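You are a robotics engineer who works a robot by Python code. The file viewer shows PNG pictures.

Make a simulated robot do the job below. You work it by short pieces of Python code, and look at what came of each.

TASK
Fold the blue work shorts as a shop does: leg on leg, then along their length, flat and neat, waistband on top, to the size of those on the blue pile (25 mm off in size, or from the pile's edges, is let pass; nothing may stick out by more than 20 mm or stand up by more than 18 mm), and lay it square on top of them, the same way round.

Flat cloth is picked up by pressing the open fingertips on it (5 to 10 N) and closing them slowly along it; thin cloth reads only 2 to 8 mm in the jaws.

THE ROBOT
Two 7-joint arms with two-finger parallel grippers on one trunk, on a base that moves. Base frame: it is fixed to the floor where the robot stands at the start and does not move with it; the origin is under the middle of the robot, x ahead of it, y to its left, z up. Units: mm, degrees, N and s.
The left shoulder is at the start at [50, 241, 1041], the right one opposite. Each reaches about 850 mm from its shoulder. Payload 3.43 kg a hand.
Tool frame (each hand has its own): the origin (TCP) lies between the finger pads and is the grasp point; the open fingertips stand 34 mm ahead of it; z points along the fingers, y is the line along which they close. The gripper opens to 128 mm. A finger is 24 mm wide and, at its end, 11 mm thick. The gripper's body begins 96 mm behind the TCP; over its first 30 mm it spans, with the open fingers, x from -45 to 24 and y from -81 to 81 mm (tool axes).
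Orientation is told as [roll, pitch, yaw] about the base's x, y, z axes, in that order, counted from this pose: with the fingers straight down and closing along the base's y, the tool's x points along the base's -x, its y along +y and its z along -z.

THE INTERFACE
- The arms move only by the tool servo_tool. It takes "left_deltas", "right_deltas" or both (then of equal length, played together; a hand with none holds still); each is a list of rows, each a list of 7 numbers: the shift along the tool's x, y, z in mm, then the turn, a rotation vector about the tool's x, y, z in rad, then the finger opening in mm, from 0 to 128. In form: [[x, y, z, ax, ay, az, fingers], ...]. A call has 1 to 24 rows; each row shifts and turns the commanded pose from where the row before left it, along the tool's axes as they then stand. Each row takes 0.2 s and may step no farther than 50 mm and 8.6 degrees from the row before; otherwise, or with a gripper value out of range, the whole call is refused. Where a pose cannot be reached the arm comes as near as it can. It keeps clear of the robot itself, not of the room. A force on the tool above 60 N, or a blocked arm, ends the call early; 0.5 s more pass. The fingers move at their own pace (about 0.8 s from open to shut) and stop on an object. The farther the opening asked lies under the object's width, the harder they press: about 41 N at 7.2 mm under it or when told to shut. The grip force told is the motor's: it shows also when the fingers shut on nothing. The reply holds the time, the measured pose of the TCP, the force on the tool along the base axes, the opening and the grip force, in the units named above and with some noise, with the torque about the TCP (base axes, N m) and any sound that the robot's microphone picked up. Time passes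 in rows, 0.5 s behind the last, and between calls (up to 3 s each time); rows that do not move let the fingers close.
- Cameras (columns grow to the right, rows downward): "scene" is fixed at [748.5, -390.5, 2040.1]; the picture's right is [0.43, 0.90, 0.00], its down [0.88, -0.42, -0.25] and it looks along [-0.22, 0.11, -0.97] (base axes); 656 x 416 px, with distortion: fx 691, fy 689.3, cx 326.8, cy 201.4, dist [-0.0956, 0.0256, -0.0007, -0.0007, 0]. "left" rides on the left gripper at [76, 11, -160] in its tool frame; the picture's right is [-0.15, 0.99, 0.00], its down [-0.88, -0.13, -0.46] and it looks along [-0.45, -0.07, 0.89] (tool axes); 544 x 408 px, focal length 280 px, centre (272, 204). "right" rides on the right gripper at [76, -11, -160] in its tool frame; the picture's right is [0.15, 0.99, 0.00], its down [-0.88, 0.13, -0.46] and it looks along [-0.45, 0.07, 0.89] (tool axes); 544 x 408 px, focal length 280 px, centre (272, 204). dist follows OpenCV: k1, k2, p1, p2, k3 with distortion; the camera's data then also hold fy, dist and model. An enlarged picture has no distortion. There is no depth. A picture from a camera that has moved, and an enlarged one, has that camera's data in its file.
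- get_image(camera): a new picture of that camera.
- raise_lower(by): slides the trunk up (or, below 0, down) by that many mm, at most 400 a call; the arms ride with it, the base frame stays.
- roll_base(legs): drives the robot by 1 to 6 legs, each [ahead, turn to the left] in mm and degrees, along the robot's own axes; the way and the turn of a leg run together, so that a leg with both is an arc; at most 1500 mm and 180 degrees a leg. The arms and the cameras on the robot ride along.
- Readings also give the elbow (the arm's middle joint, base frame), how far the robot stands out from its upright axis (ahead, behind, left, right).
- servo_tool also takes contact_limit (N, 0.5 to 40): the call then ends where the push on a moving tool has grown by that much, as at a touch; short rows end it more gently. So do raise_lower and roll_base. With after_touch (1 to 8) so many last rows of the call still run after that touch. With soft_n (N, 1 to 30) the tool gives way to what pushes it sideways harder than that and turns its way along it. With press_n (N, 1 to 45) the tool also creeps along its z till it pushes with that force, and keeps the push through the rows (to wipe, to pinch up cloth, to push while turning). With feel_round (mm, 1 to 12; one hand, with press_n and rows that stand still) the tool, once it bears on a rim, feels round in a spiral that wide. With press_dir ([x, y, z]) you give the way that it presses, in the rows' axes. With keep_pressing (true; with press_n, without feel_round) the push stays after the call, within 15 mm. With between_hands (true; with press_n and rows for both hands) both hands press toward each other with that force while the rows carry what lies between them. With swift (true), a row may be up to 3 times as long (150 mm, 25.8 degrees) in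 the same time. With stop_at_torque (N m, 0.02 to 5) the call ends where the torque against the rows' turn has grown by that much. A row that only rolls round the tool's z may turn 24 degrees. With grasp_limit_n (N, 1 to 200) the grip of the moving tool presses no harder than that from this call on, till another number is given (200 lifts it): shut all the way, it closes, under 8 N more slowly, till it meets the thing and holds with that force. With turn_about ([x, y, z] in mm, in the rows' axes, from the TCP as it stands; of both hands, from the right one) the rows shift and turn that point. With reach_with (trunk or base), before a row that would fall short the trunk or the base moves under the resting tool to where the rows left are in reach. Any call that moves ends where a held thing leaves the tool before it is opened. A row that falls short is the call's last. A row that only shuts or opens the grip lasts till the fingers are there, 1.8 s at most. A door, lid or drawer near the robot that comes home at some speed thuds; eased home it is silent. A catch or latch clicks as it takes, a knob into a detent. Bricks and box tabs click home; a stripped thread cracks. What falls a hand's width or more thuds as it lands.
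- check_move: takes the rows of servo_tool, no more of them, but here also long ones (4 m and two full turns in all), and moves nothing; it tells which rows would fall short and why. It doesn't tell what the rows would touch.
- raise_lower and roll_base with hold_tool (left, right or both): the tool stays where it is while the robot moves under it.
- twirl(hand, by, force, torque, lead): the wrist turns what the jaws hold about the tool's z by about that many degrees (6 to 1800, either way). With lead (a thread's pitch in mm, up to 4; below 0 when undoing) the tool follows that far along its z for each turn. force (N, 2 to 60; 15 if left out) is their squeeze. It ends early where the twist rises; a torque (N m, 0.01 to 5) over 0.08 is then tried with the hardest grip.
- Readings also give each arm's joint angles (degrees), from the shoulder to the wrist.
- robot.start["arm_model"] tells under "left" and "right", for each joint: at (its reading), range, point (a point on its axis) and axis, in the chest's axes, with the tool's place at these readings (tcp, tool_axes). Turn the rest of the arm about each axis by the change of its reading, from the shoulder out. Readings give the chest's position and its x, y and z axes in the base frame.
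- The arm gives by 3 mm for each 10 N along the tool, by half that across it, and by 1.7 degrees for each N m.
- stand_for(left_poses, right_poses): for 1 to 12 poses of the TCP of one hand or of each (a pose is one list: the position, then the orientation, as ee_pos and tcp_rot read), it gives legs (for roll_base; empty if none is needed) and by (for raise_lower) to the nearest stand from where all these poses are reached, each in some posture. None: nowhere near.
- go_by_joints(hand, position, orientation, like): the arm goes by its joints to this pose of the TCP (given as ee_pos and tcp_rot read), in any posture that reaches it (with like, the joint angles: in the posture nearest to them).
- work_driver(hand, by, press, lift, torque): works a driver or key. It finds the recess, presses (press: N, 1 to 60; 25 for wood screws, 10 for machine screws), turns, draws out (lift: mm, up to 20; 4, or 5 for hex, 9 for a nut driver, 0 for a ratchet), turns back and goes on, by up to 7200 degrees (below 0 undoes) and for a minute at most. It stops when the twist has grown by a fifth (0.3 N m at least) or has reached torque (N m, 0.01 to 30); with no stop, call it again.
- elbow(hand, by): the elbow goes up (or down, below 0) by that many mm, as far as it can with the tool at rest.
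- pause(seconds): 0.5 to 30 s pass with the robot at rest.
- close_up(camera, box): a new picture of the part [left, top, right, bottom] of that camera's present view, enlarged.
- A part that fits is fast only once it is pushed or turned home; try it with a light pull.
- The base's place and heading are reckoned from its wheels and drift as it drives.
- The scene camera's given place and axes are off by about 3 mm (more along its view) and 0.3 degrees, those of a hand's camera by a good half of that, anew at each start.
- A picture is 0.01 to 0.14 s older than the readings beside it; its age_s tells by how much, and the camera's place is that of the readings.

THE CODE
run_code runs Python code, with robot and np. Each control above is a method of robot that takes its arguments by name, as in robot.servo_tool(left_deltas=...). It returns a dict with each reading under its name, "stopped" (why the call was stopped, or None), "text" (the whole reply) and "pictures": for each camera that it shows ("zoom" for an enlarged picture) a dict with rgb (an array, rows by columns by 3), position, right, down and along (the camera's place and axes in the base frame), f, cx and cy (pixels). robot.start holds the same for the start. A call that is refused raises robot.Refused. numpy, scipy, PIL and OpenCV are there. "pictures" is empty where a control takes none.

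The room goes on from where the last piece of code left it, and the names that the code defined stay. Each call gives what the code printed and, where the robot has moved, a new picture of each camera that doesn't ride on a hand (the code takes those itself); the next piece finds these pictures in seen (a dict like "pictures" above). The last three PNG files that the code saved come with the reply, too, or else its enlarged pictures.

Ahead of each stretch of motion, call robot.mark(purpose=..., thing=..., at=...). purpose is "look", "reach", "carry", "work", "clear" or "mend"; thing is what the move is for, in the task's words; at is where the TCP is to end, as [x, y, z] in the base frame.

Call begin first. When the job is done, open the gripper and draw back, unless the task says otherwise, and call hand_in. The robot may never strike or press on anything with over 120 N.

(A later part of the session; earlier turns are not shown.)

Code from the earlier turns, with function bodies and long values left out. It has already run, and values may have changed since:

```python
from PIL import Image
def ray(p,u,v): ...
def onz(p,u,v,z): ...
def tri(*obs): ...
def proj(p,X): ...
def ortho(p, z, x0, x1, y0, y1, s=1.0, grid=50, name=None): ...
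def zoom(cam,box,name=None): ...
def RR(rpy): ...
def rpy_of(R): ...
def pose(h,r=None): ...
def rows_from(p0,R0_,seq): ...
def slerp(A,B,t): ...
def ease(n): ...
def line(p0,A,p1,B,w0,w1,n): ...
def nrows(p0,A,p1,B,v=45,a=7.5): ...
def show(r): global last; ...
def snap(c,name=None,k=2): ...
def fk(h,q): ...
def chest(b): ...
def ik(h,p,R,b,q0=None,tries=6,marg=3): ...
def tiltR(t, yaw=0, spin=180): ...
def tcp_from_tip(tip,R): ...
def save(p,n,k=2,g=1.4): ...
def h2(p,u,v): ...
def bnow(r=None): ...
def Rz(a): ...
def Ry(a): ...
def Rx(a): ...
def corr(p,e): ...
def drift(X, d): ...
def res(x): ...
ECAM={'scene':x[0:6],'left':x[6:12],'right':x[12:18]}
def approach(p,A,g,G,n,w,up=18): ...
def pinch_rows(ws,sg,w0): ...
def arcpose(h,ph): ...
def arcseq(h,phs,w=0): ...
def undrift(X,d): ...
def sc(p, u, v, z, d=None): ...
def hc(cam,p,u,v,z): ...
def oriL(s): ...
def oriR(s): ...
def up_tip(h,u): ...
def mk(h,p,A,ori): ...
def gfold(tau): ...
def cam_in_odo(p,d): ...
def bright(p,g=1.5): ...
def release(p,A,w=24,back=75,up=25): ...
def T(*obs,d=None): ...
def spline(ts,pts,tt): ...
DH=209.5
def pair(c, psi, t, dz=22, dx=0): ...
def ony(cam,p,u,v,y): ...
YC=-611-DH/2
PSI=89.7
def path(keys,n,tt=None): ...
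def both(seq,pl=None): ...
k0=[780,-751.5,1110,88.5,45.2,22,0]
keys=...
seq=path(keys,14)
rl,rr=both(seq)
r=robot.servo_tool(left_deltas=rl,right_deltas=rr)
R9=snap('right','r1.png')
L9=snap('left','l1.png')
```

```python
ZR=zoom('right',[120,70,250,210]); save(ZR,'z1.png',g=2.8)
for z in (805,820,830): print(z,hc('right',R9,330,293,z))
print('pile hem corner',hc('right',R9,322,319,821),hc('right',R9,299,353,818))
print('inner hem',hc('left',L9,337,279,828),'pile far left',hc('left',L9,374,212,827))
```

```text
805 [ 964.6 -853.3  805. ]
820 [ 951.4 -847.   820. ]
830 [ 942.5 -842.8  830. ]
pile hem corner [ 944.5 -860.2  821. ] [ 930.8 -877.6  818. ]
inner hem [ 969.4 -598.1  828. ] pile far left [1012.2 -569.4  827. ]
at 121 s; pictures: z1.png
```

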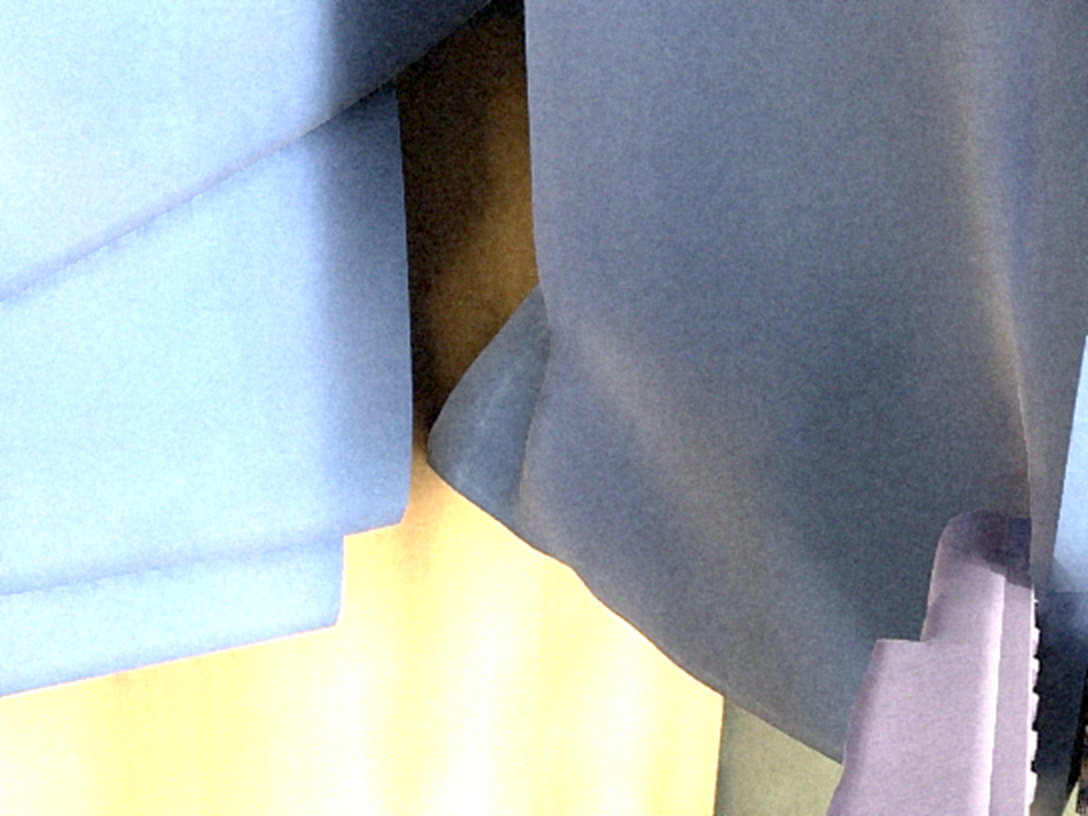

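```python
keys=[[915,YC,994,PSI,60,22,0],[885,YC,960,PSI,59,21,1],[845,YC,918,PSI,57.5,17,5],[805,YC,877,PSI,56,9,13],[782,YC,856,PSI,55,3,19],[769,YC,847,PSI,55,0,22]]
seq=path(keys,18); rl,rr=both(seq)
t=robot.check_move(left_deltas=rl,right_deltas=rr)['text']; print(t)
if 'every row' in t:
    robot.mark(purpose="carry",thing="blue work shorts",at=seq[-1][0][0].tolist())
    r=robot.servo_tool(left_deltas=rl,right_deltas=rr); show(r)
    R9=snap('right'); L9=snap('left')
    save(R9,'r1.png',g=1.8); save(L9,'l1.png',g=1.8)
```

```text
every row is in reach
t 125.4 stopped None
left [741.1, -611.1, 868.0] [55.0, 0.1, -90.3] F [4.4, -2.3, 2.2] w 5.5 g 40.4 J [73.8, 35.3, -80.5, 123.2, -156.1, 91.9, 172.5] E [515.0, -313.0, 970.0]
right [762.3, -819.9, 866.5] [55.0, 0.2, -90.3] F [1.8, 2.2, -1.4] w 7.2 g 34.7 J [109.1, 27.8, -118.5, 117.0, -142.4, 70.2, 16.8] E [511.0, -1088.0, 1124.0]
base [201.6, -712.4, -1.5] chest [200.6, -710.2, 1040.8] trunk [-212.0, 189.0] out [600.0, 280.0, 470.0, 440.0]
at 125 s; pictures: scene, r1.png, l1.png
```

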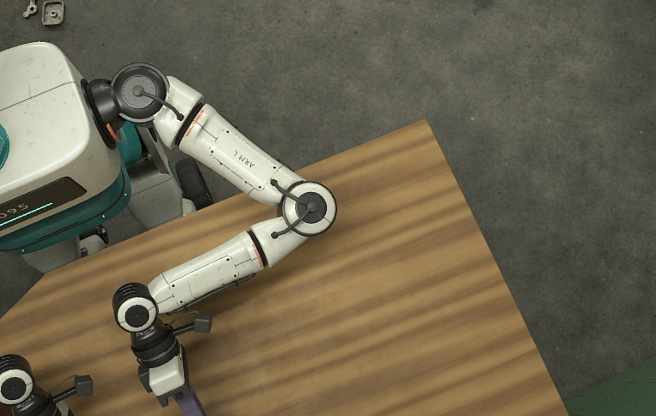

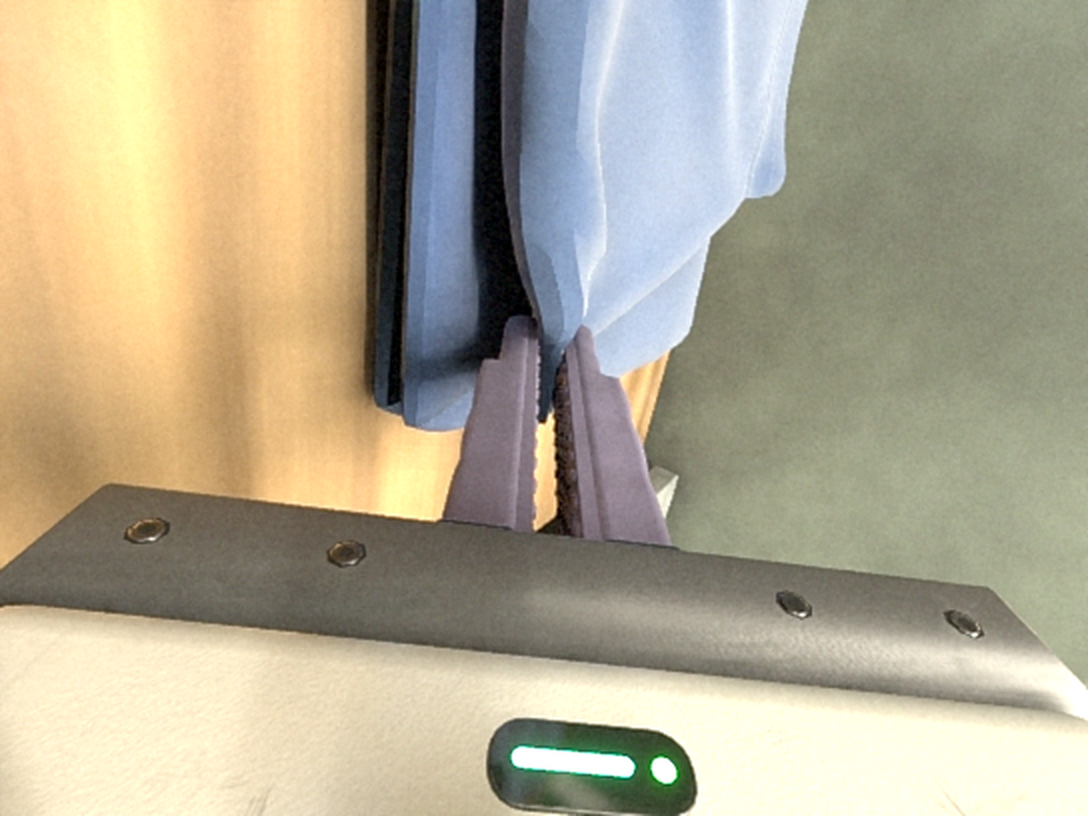

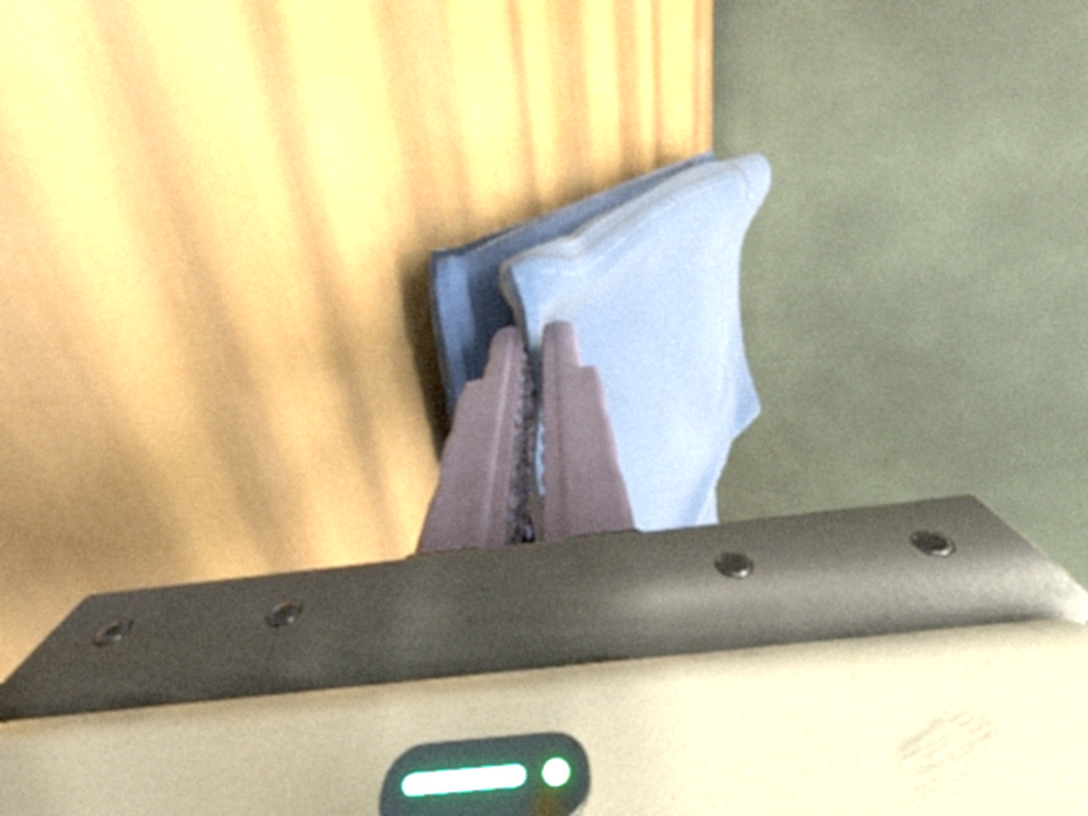

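```python
ZL=zoom('left',[200,60,400,280]); save(ZL,'z1.png',g=1.6)
ZR=zoom('right',[170,0,420,230]); save(ZR,'z2.png',g=1.7)
print('outer waist',T(('left',L9,760,412),('right',R9,779,192)))
print('band seam outer',T(('left',L9,733,440),('right',R9,746,198)))
print('pile nl',hc('left',L9,436,255,826),'fl',hc('left',L9,710,152,827),'nr',hc('right',R9,405,424,822))
for z in (840,850,860): print(z,'waist left',hc('left',L9,760,153,z),'crest corner',hc('left',L9,502,268,z),'hem outer',hc('right',R9,688,338,z-10))
```

```text
outer waist (array([1017.3, -764.2,  859.3]), [0.9, 0.9])
band seam outer (array([ 976.9, -768.6,  851.4]), [1.0, 1.0])
pile nl [ 748.9 -570.   826. ] fl [1000.4 -569.9  827. ] nr [ 746.2 -846.8  822. ]
840 waist left [1064.2 -579.8  840. ] crest corner [ 764.6 -578.6  840. ] hem outer [1013.  -870.9  830. ]
850 waist left [1029.5 -576.3  850. ] crest corner [ 753.2 -575.3  850. ] hem outer [ 980.7 -860.5  840. ]
860 waist left [ 994.8 -572.9  860. ] crest corner [ 741.7 -571.9  860. ] hem outer [ 948.4 -850.   850. ]
at 125 s; pictures: z1.png, z2.png
```

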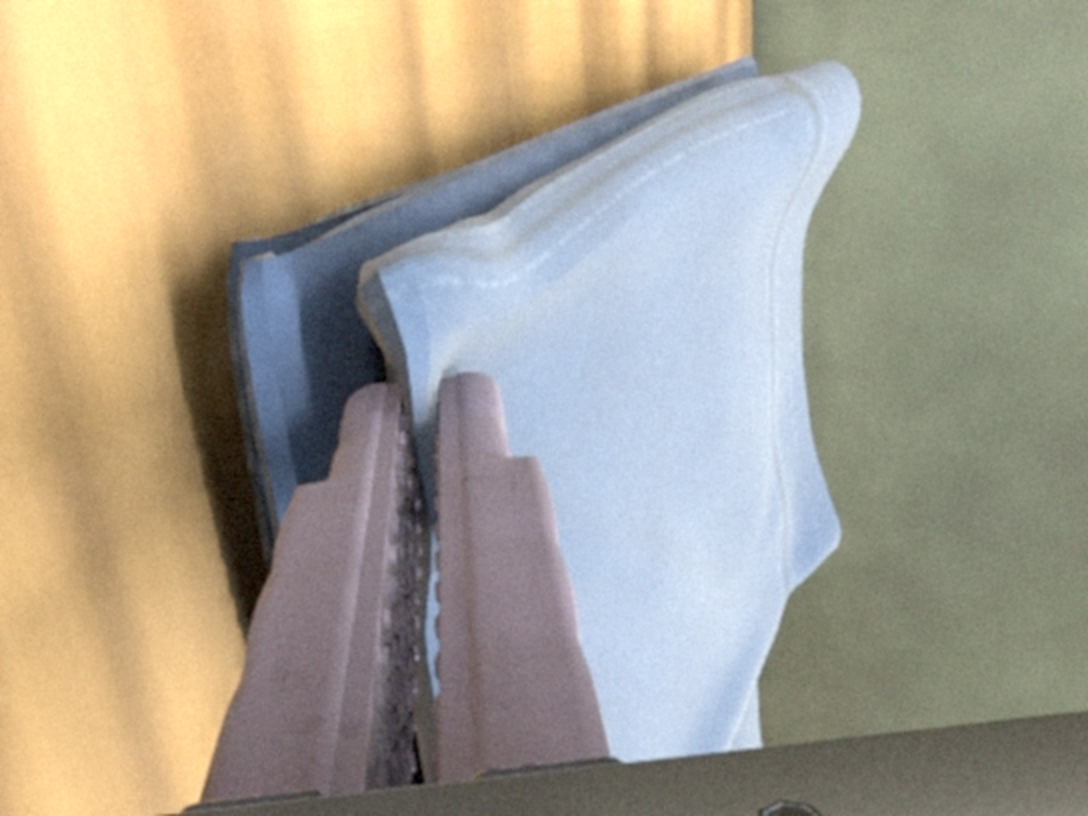

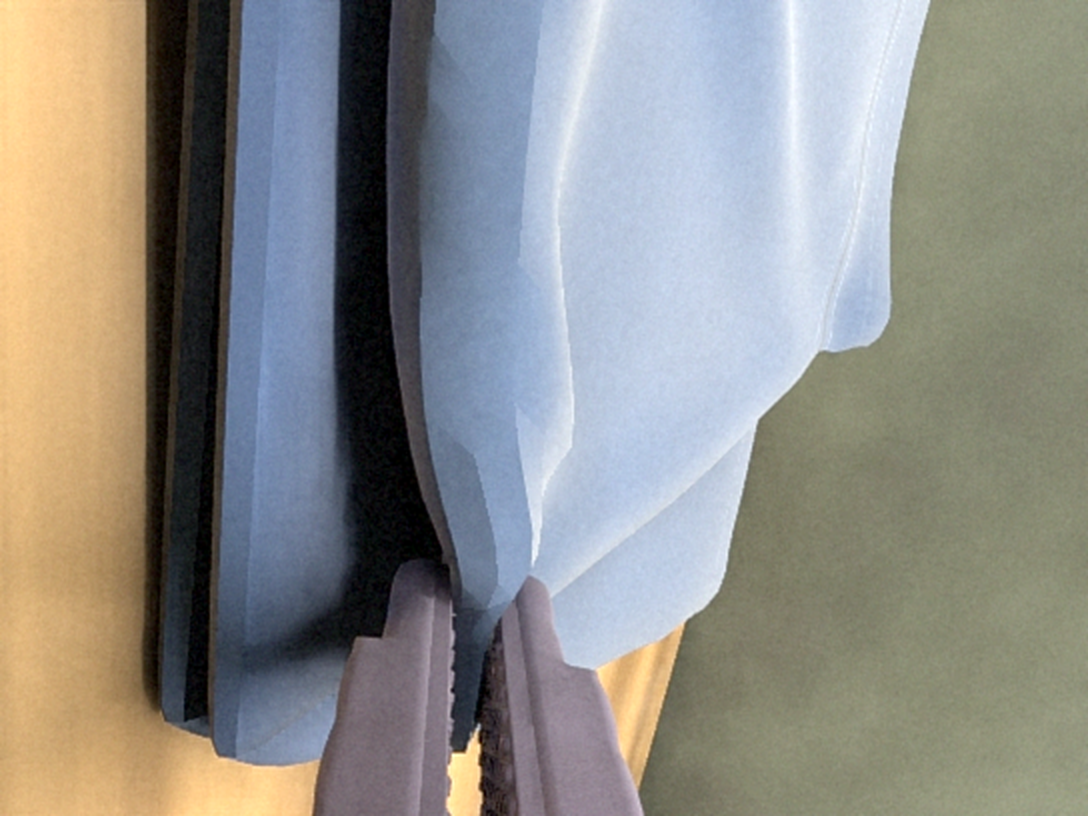

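```python
pL,AL=pose('left'); pR,AR=pose('right')
def rel2(p,A,end):
    tip=p+34*A[:,2]; up=A[:,1]*np.sign(A[2,1]); out=[]
    for s,w in ((1,14),(4,22),(8,30),(9,32)): out.append((p+up*s,A,w))
    t0=tip+up*9
    K=np.array([[*t0,55],[t0[0]-30,t0[1],t0[2]+1,53],[t0[0]-62,t0[1],t0[2]+10,47],[t0[0]-70,t0[1],t0[2]+50,38],[*end,22]])
    for v in spline([0,0.2,0.42,0.62,1],K,ease(17)):
        R=Rz(-0.3)@tiltR(v[3],0,270); out.append((tcp_from_tip(v[:3],R),R,32))
    return out
sL=rel2(pL,AL,[765,-611,975]); sR=rel2(pR,AR,[775,-820,975])
rl=rows_from(pL,AL,sL); rr=rows_from(pR,AR,sR)
t=robot.check_move(left_deltas=rl,right_deltas=rr)['text']; print(t)
if 'every row' in t:
    robot.mark(purpose="clear",thing="blue work shorts",at=sL[-1][0].tolist())
    r=robot.servo_tool(left_deltas=rl,right_deltas=rr); show(r)
    R9=snap('right'); L9=snap('left')
    save(R9,'r1.png',g=1.5); save(L9,'l1.png',g=1.5)
```

```text
every row is in reach
t 130.7 stopped None
left [753.1, -611.1, 1005.9] [21.8, 0.0, -90.2] F [-0.1, -0.2, 0.9] w 32.6 g 0.1 J [101.2, 24.7, -71.7, 87.1, -100.9, 103.4, 150.7] E [542.0, -365.0, 1104.0]
right [761.6, -819.8, 1006.7] [21.7, -0.2, -90.2] F [0.1, 0.8, -1.2] w 30.2 g 0.0 J [121.1, 22.3, -101.5, 82.0, -80.1, 83.3, -32.8] E [496.0, -1058.0, 1190.0]
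base [201.6, -712.4, -1.5] chest [200.4, -710.2, 1041.4] trunk [-212.0, 189.0] out [600.0, 280.0, 420.0, 410.0]
at 131 s; pictures: scene, r1.png, l1.png
```

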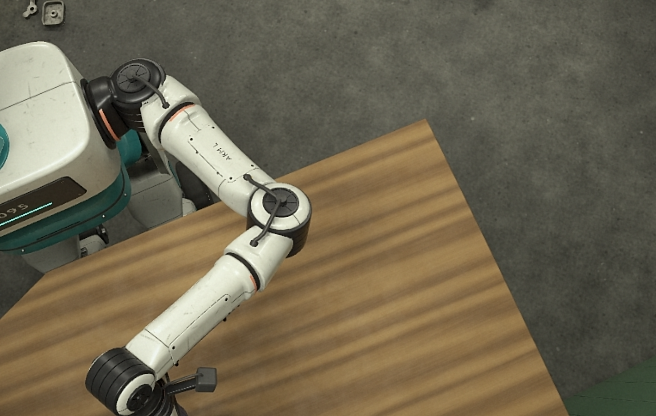

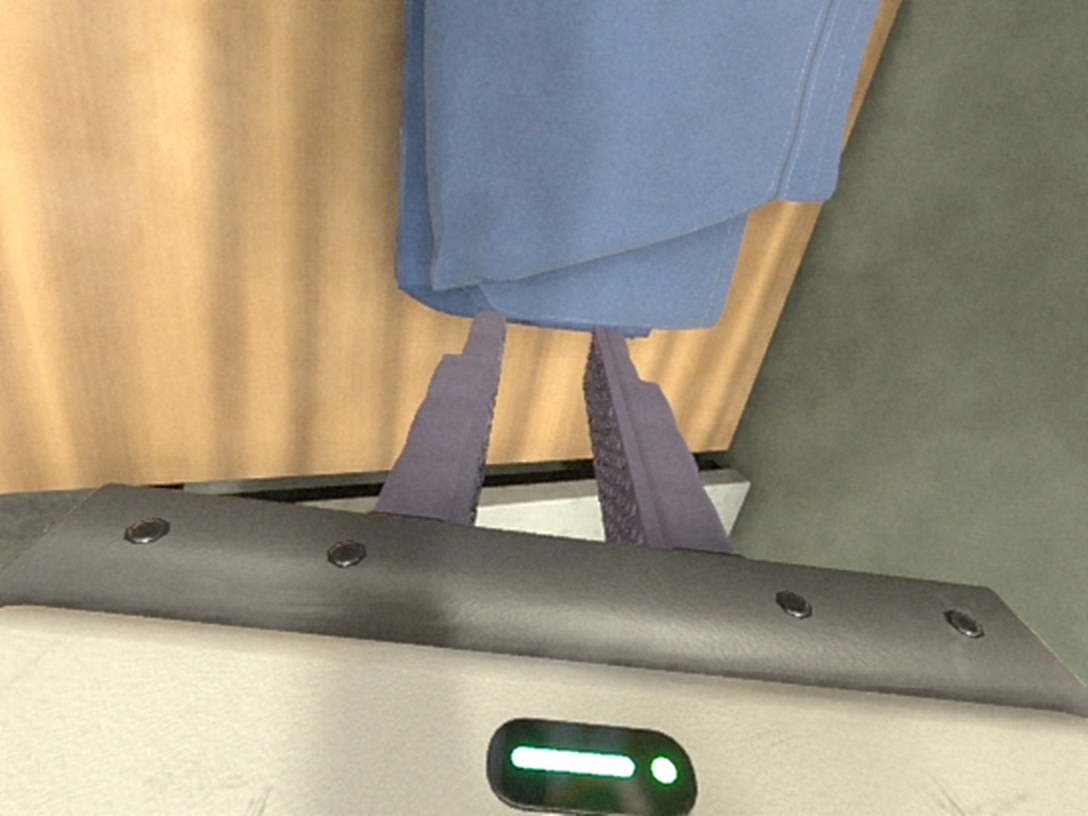

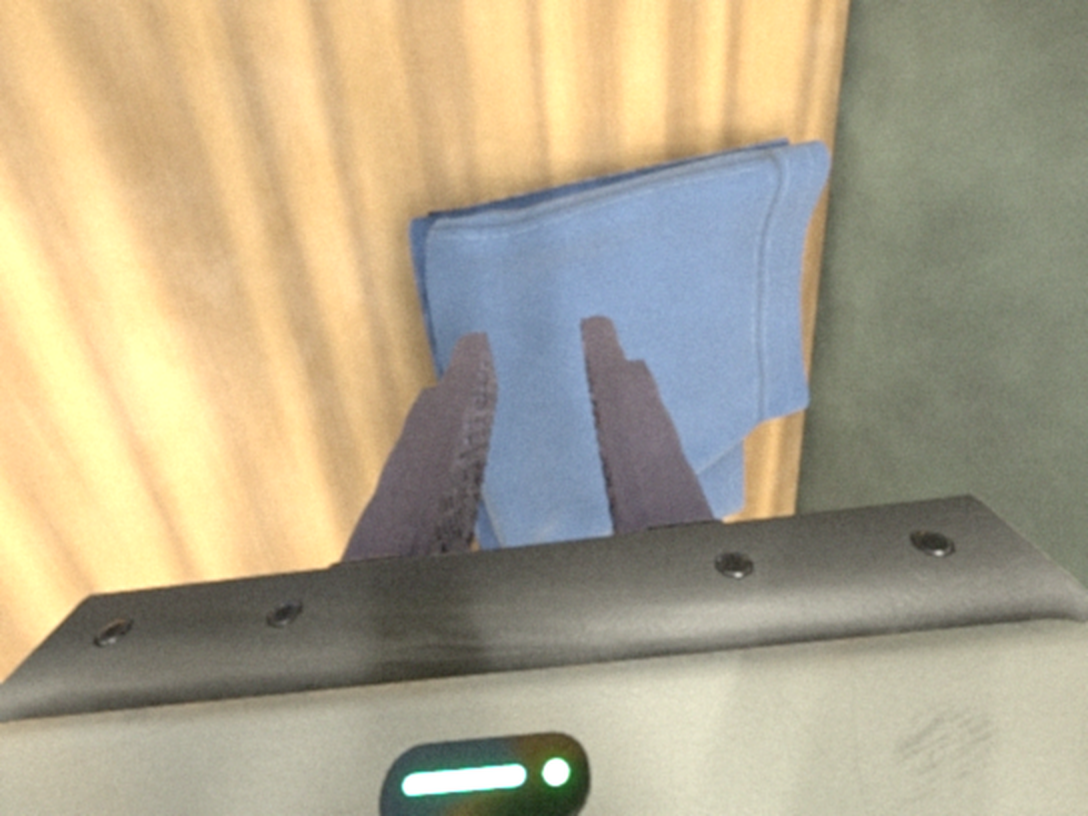

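```python
ZL=zoom('left',[190,55,430,280]); save(ZL,'z1.png',g=1.5)
ZR=zoom('right',[185,0,455,190]); save(ZR,'z2.png',g=1.5)
a=ortho(bright(corr(ZL,ECAM['left']),1.4),842,720,1060,-900,-540,1.8)
b_=ortho(bright(corr(ZR,ECAM['right']),1.4),842,720,1060,-900,-540,1.8)
Image.fromarray(np.hstack([a,b_])).save('o1.png')
```

```text
at 131 s; pictures: z1.png, z2.png, o1.png
```

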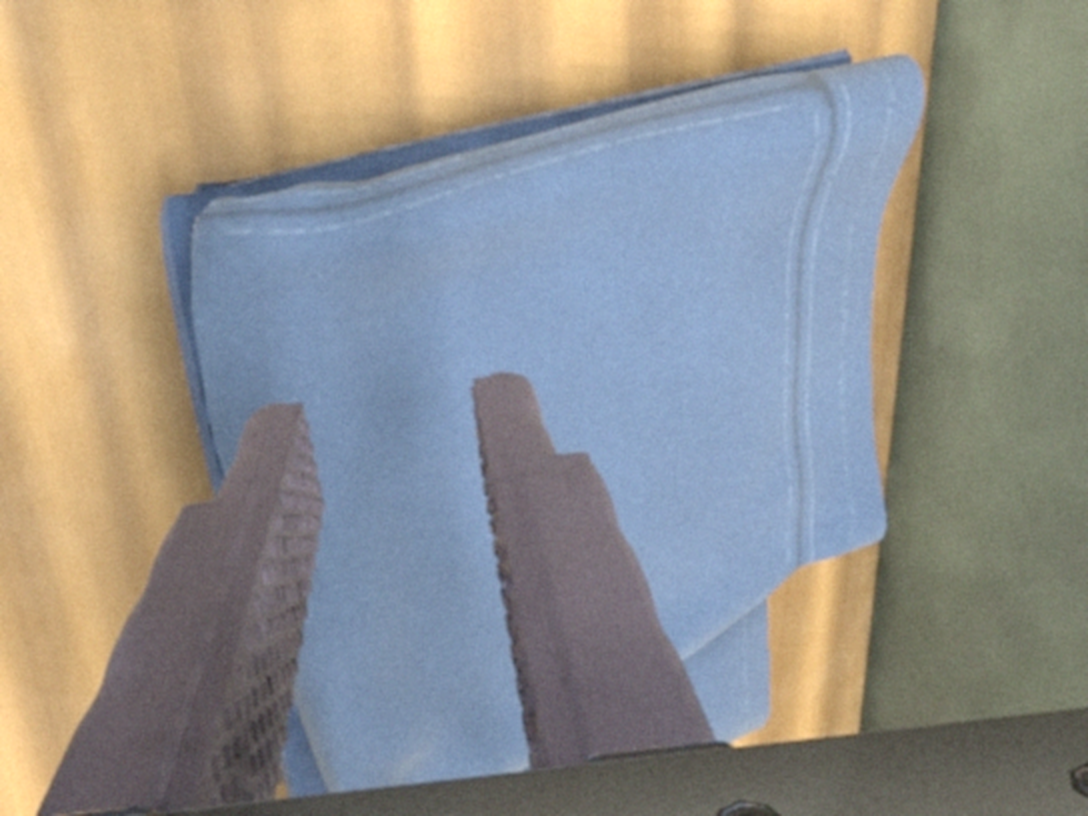

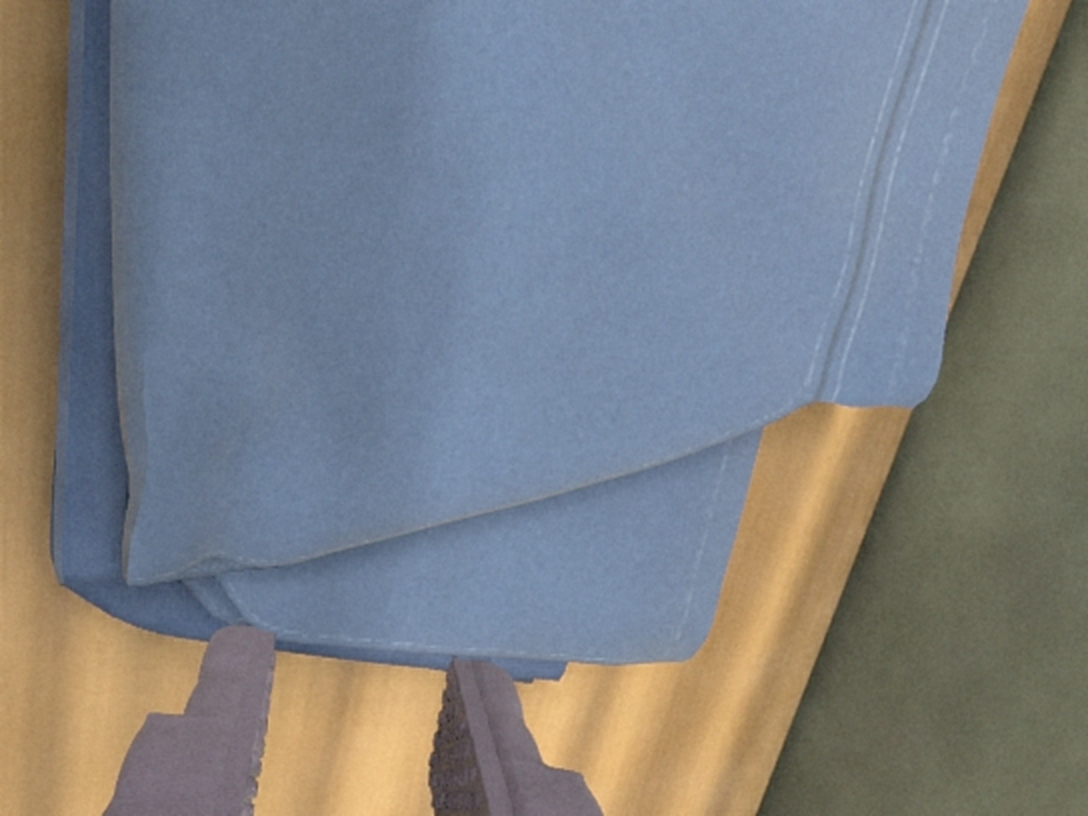

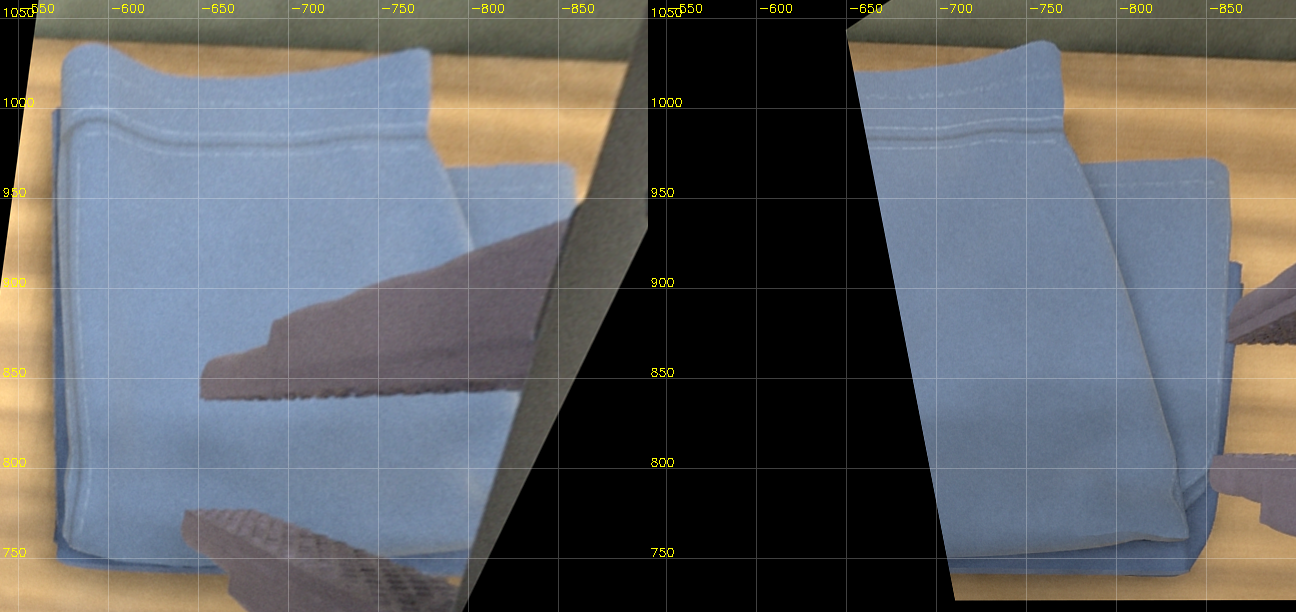

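```python
from scipy.ndimage import gaussian_filter, uniform_filter
def multi(cam,box,n=3):
    ps=[zoom(cam,box) for _ in range(n)]
    q=dict(ps[0]); q['rgb']=np.mean([p['rgb'].astype(np.float32) for p in ps],0).astype(np.float32); return corr(q,ECAM[cam])
def sweep(pa,pb,x0,x1,y0,y1,zs,s=1.0,win=21):
    best=None; sc_=[]
    for z in zs:
        A=ortho(pa,z,x0,x1,y0,y1,s,grid=0).astype(np.float32).mean(2); B=ortho(pb,z,x0,x1,y0,y1,s,grid=0).astype(np.float32).mean(2)
        A=gaussian_filter(A,0.8)-gaussian_filter(A,5); B=gaussian_filter(B,0.8)-gaussian_filter(B,5)
        sc_.append(uniform_filter(A*B,win)/np.sqrt(np.maximum(uniform_filter(A*A,win)*uniform_filter(B*B,win),1e-9)))
    sc_=np.array(sc_); return np.array(zs)[sc_.argmax(0)],sc_.max(0)
A=multi('left',[300,130,420,270]); B=multi('right',[300,0,450,175])
print(np.abs(zoom('left',[300,130,420,270])['rgb']-A['rgb']).mean())
zs=np.arange(825,870,1.0)
H,Q=sweep(A,B,900,1040,-870,-650,zs,1.0,15)
np.set_printoptions(linewidth=200)
print('y   ',np.arange(-650,-870,-1)[5::15])
for i in range(5,140,10): print(1040-i,' '.join(f'{H[i,j]:4.0f}' if Q[i,j]>0.6 else '   .' for j in range(5,220,15)))
save(zoom('right',[380,50,440,115]),'z1.png',g=1.7); save(zoom('left',[365,170,420,225]),'z2.png',g=1.7); save(zoom('right',[195,105,275,165]),'z3.png',g=1.7)
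```

```text
1.5166168
y    [-655 -670 -685 -700 -715 -730 -745 -760 -775 -790 -805 -820 -835 -850 -865]
1035  866  851  851  850  849  848  850  852  848  846  845  845  844  844  843
1025  844  860  859  859  858  858  859  861  856  855  854  854  853  853  852
1015  832  868  868  867  867  867  868  851  864  864  863  863  862  862  859
1005    .  869  869  869  869  868  869  858  869  869  869  869  867  863  854
995    .    .  865  864  863  867  869  853  869  869  869  869  869  861  835
985    .    .  869  869  869  864    .    .  863  862  861  861  869  846  845
975    .    .    .  864  865  868    .    .  869  867  862  869  869  861    .
965    .    .  868  868  866  869    .    .  852  869  869  869  866    .  833
955    .    .    .  869  867  869  869    .  853  852  868    .    .    .  869
945    .    .    .  869    .    .    .    .  853  852    .    .    .    .    .
935    .    .    .    .    .    .    .    .  855  851    .  866    .    .    .
925    .    .    .    .    .    .    .    .  858  852    .    .    .    .  842
915    .    .    .    .    .    .    .    .    .    .    .    .    .    .    .
905    .    .    .    .    .    .    .    .    .    .    .    .    .    .  841
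at 131 s; pictures: z1.png, z2.png, z3.png
```

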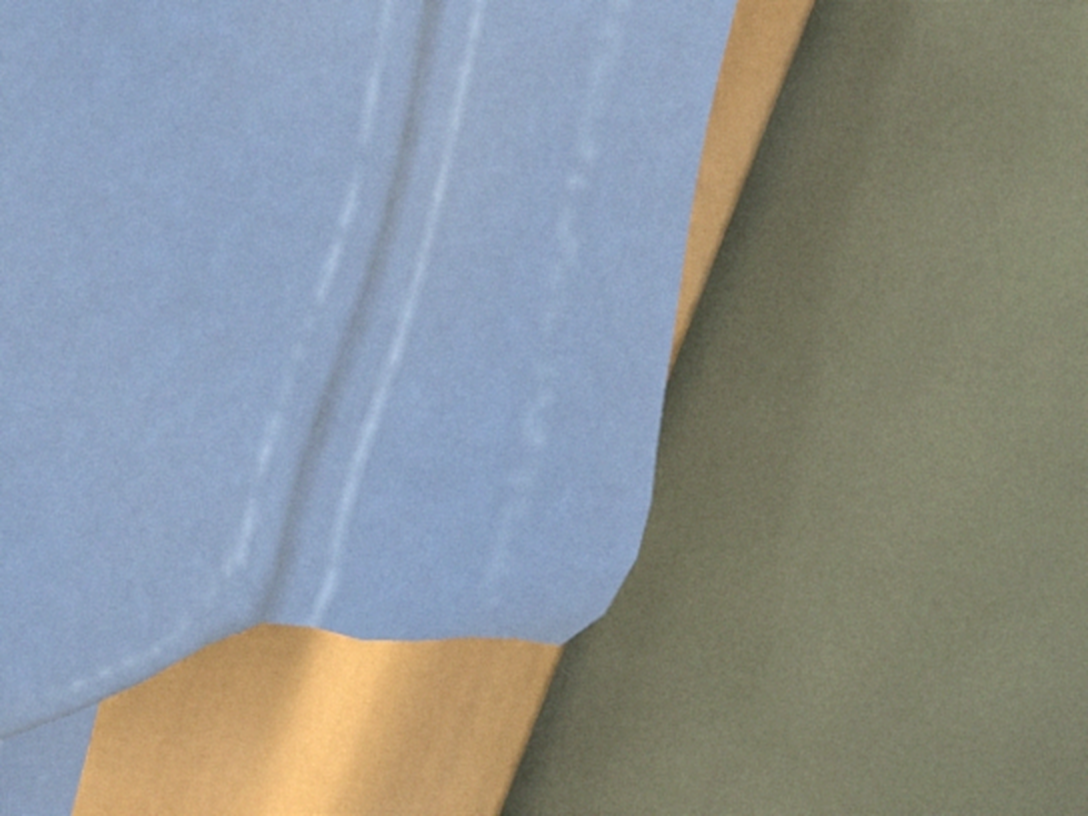

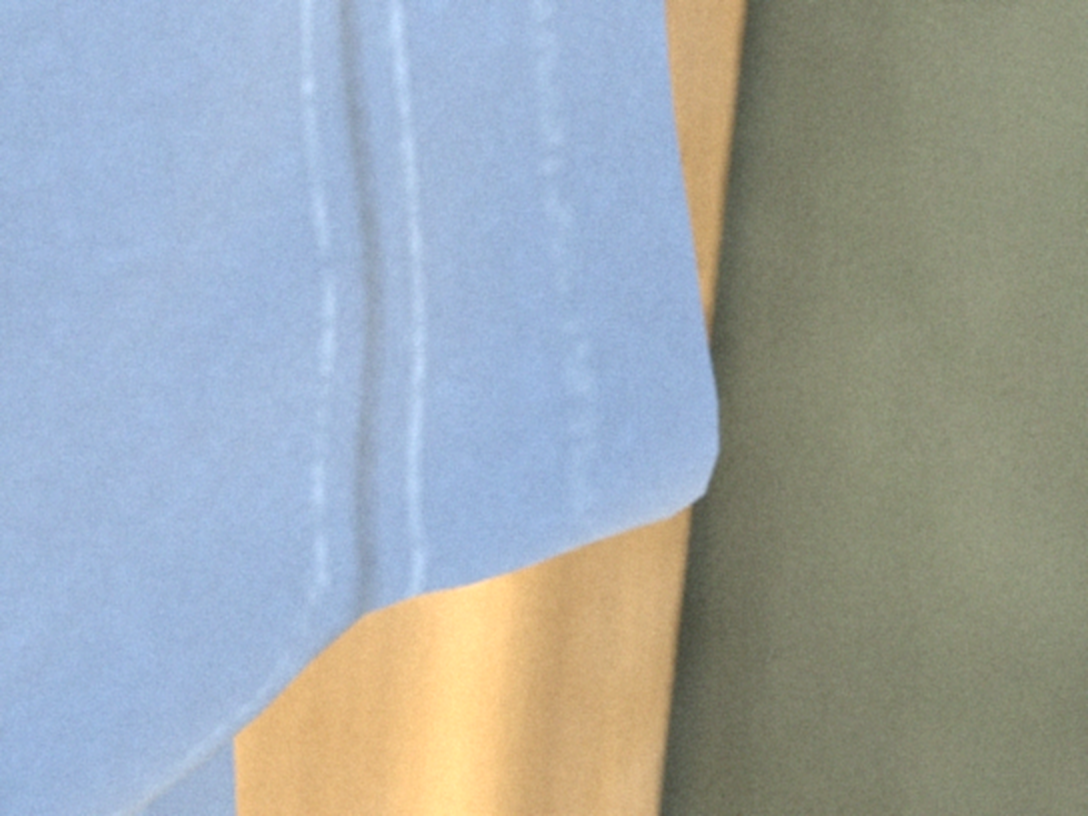

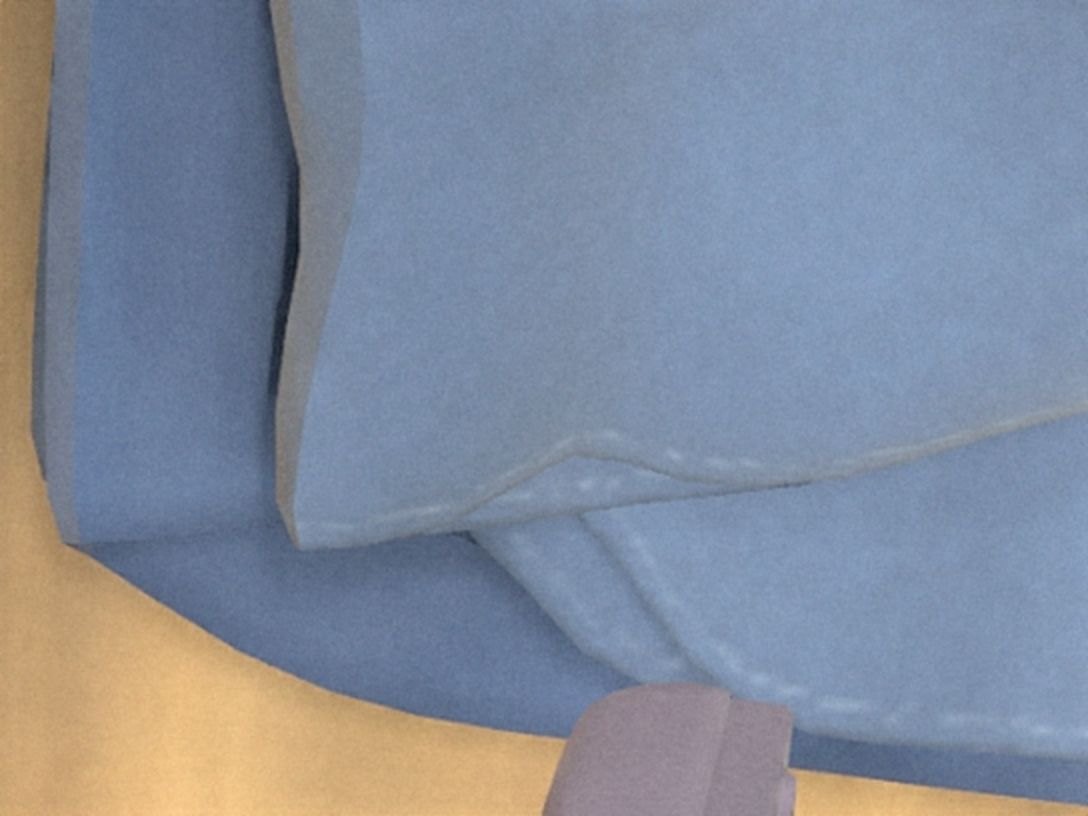

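```python
V0={'L':ZL,'R':ZR}
pL,AL=pose('left'); pR,AR=pose('right')
PLo=tiltR(46,-8,270); PRo=tiltR(46,14,270)
def go2(tl,Rl,tr,Rr,n,w=0,arc=0,run=True,**kw):
    pL,AL=pose('left'); pR,AR=pose('right'); sL=[];sR=[]
    for t in ease(n):
        for p,A,tip,R,out in ((pL,AL,tl,Rl,sL),(pR,AR,tr,Rr,sR)):
            Q=slerp(A,R,t); out.append((tcp_from_tip((p+34*A[:,2])*(1-t)+np.array(tip,float)*t+[0,0,arc*np.sin(np.pi*t)],Q),Q,w))
    rl=rows_from(pL,AL,sL); rr=rows_from(pR,AR,sR)
    t=robot.check_move(left_deltas=rl,right_deltas=rr)['text']; print(t)
    if 'every row' in t and run:
        r=robot.servo_tool(left_deltas=rl,right_deltas=rr,**kw); show(r); return r
robot.mark(purpose="reach",thing="blue work shorts",at=[985,-581,862])
r=go2([1009,-585,890],PLo,[1009,-755,890],PRo,14,arc=15)
if r:
    V1={'L':zoom('left',[100,90,400,315]),'R':zoom('right',[100,90,400,315])}; save(V1['L'],'z1.png',g=1.6); save(V1['R'],'z2.png',g=1.6)
```

```text
every row is in reach
t 134.0 stopped None
left [984.3, -581.3, 912.5] [46.0, 0.0, -97.9] F [0.5, -1.2, 1.1] w 0.0 g 31.6 J [87.9, 16.9, -76.5, 51.0, -122.1, 57.9, 121.5] E [560.0, -406.0, 1035.0]
right [985.4, -761.2, 913.1] [46.2, 0.1, -76.1] F [-2.1, -0.8, -1.7] w 0.0 g 29.0 J [96.6, 0.0, -100.7, 33.2, -94.6, 46.1, -65.7] E [553.0, -941.0, 1073.0]
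base [201.6, -712.4, -1.5] chest [200.3, -710.3, 1041.4] trunk [-212.0, 189.0] out [820.0, 280.0, 380.0, 290.0]
at 134 s; pictures: scene, z1.png, z2.png
```

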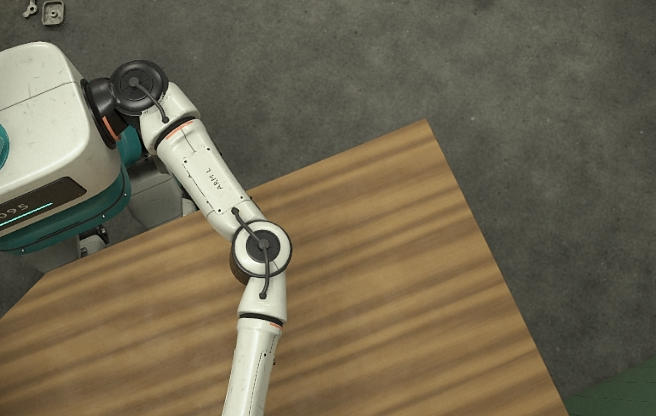

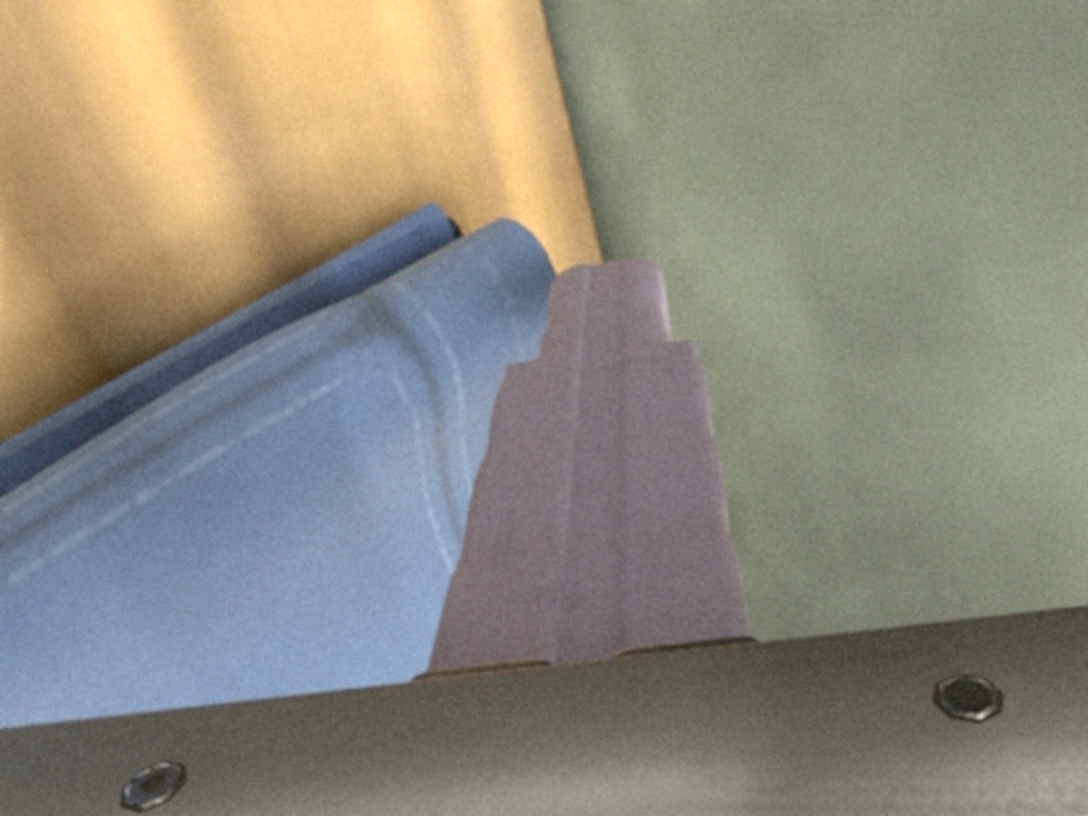

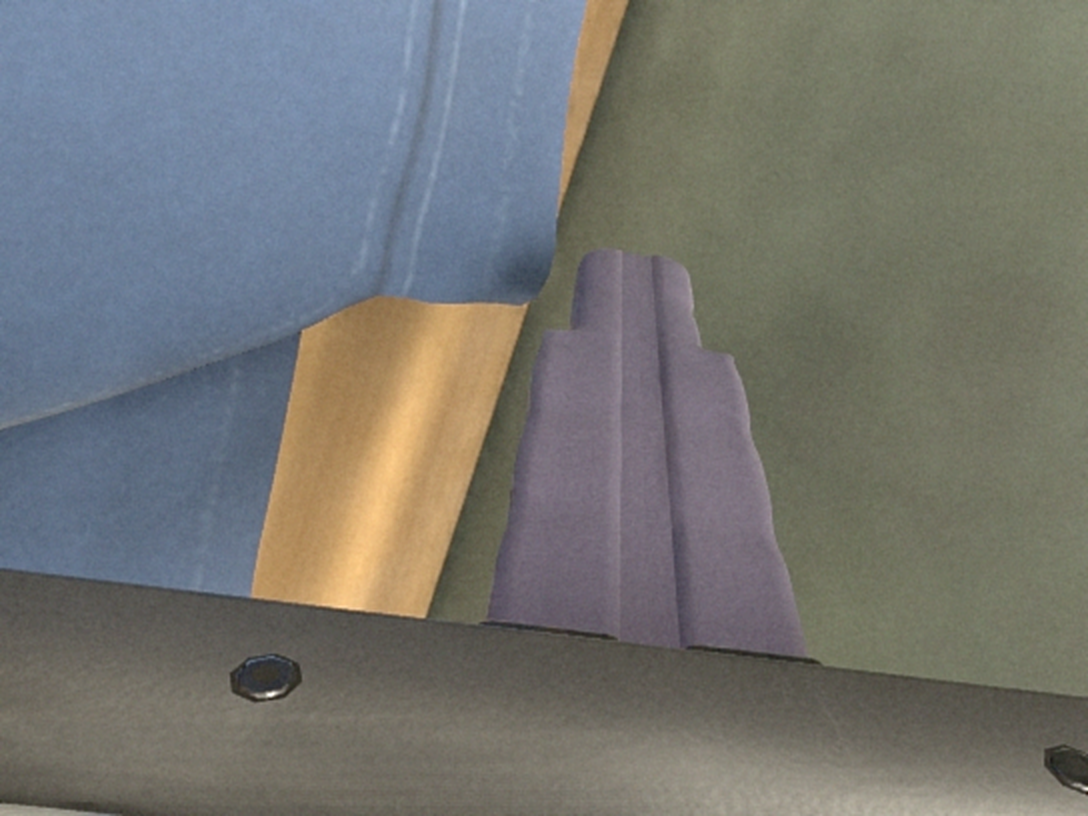

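```python
print('left corner',T(('left',V0['L'],908,57),('left',V1['L'],510,220)))
print('left junction',T(('left',V0['L'],820,82),('left',V1['L'],378,318)))
print('pile fl',T(('left',V0['L'],847,50),('left',V1['L'],435,203)))
print('stitch end',T(('left',V0['L'],790,106),('left',V1['L'],343,378)))
print('right seam',T(('right',V0['R'],821,402),('left',V0['L'],803,565),('right',V1['R'],380,296)))
print('right corner',T(('right',V0['R'],935,385),('left',V0['L'],885,532),('right',V1['R'],550,272)))
robot.mark(purpose="work",thing="blue work shorts",at=[985,-581,862])
r=go2([1008,-584,845],PLo,[1008,-757,845],PRo,5)
pdv=(PLo.T@[0,0,-1]).tolist(); st=[[0,0,0,0,0,0,0]]*8
r=robot.servo_tool(left_deltas=st,right_deltas=st,press_n=15,press_dir=pdv); show(r)
save(zoom('left',[100,90,400,315]),'z1.png',g=1.6); save(zoom('right',[100,90,400,315]),'z2.png',g=1.6)
```

```text
left corner (array([1019.4, -574. ,  847.8]), [1.4, 1.4])
left junction (array([ 976.8, -575.6,  851.9]), [1.2, 1.2])
pile fl (array([1017.3, -570.9,  821.2]), [0.5, 0.5])
stitch end (array([ 963.3, -581.4,  853.7]), [0.7, 0.7])
right seam (array([ 978.3, -769.2,  852.9]), [1.2, 1.0, 0.6])
right corner (array([1010.5, -758. ,  865.6]), [1.8, 1.5, 2.2])
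every row is in reach
t 136.0 stopped None
left [983.6, -581.2, 869.7] [46.2, 0.0, -97.9] F [1.4, -1.6, 3.4] w 0.0 g 31.8 J [83.8, 17.5, -77.7, 51.9, -124.8, 54.1, 123.9] E [558.0, -403.0, 1013.0]
right [984.5, -762.2, 869.1] [46.1, -0.3, -76.2] F [0.0, 1.5, 1.7] w 0.0 g 28.7 J [92.9, 0.5, -102.8, 34.5, -97.3, 42.3, -62.8] E [555.0, -943.0, 1053.0]
base [201.6, -712.4, -1.5] chest [200.0, -710.2, 1041.5] trunk [-212.0, 189.0] out [820.0, 280.0, 380.0, 300.0]
t 137.8 stopped None
left [982.9, -581.4, 867.6] [47.4, -0.1, -97.8] F [1.7, -0.4, 15.3] w 0.0 g 31.4 J [83.0, 17.9, -77.9, 52.6, -126.2, 52.8, 125.1] E [557.0, -401.0, 1009.0]
right [984.3, -762.2, 867.2] [47.2, -0.1, -76.1] F [-2.3, -1.2, 13.8] w 0.0 g 29.0 J [92.4, 0.8, -103.2, 34.9, -98.2, 40.8, -61.8] E [555.0, -945.0, 1050.0]
base [201.6, -712.4, -1.5] chest [197.5, -710.4, 1041.5] trunk [-212.0, 189.0] out [820.0, 280.0, 390.0, 300.0]
at 138 s; pictures: scene, z1.png, z2.png
```

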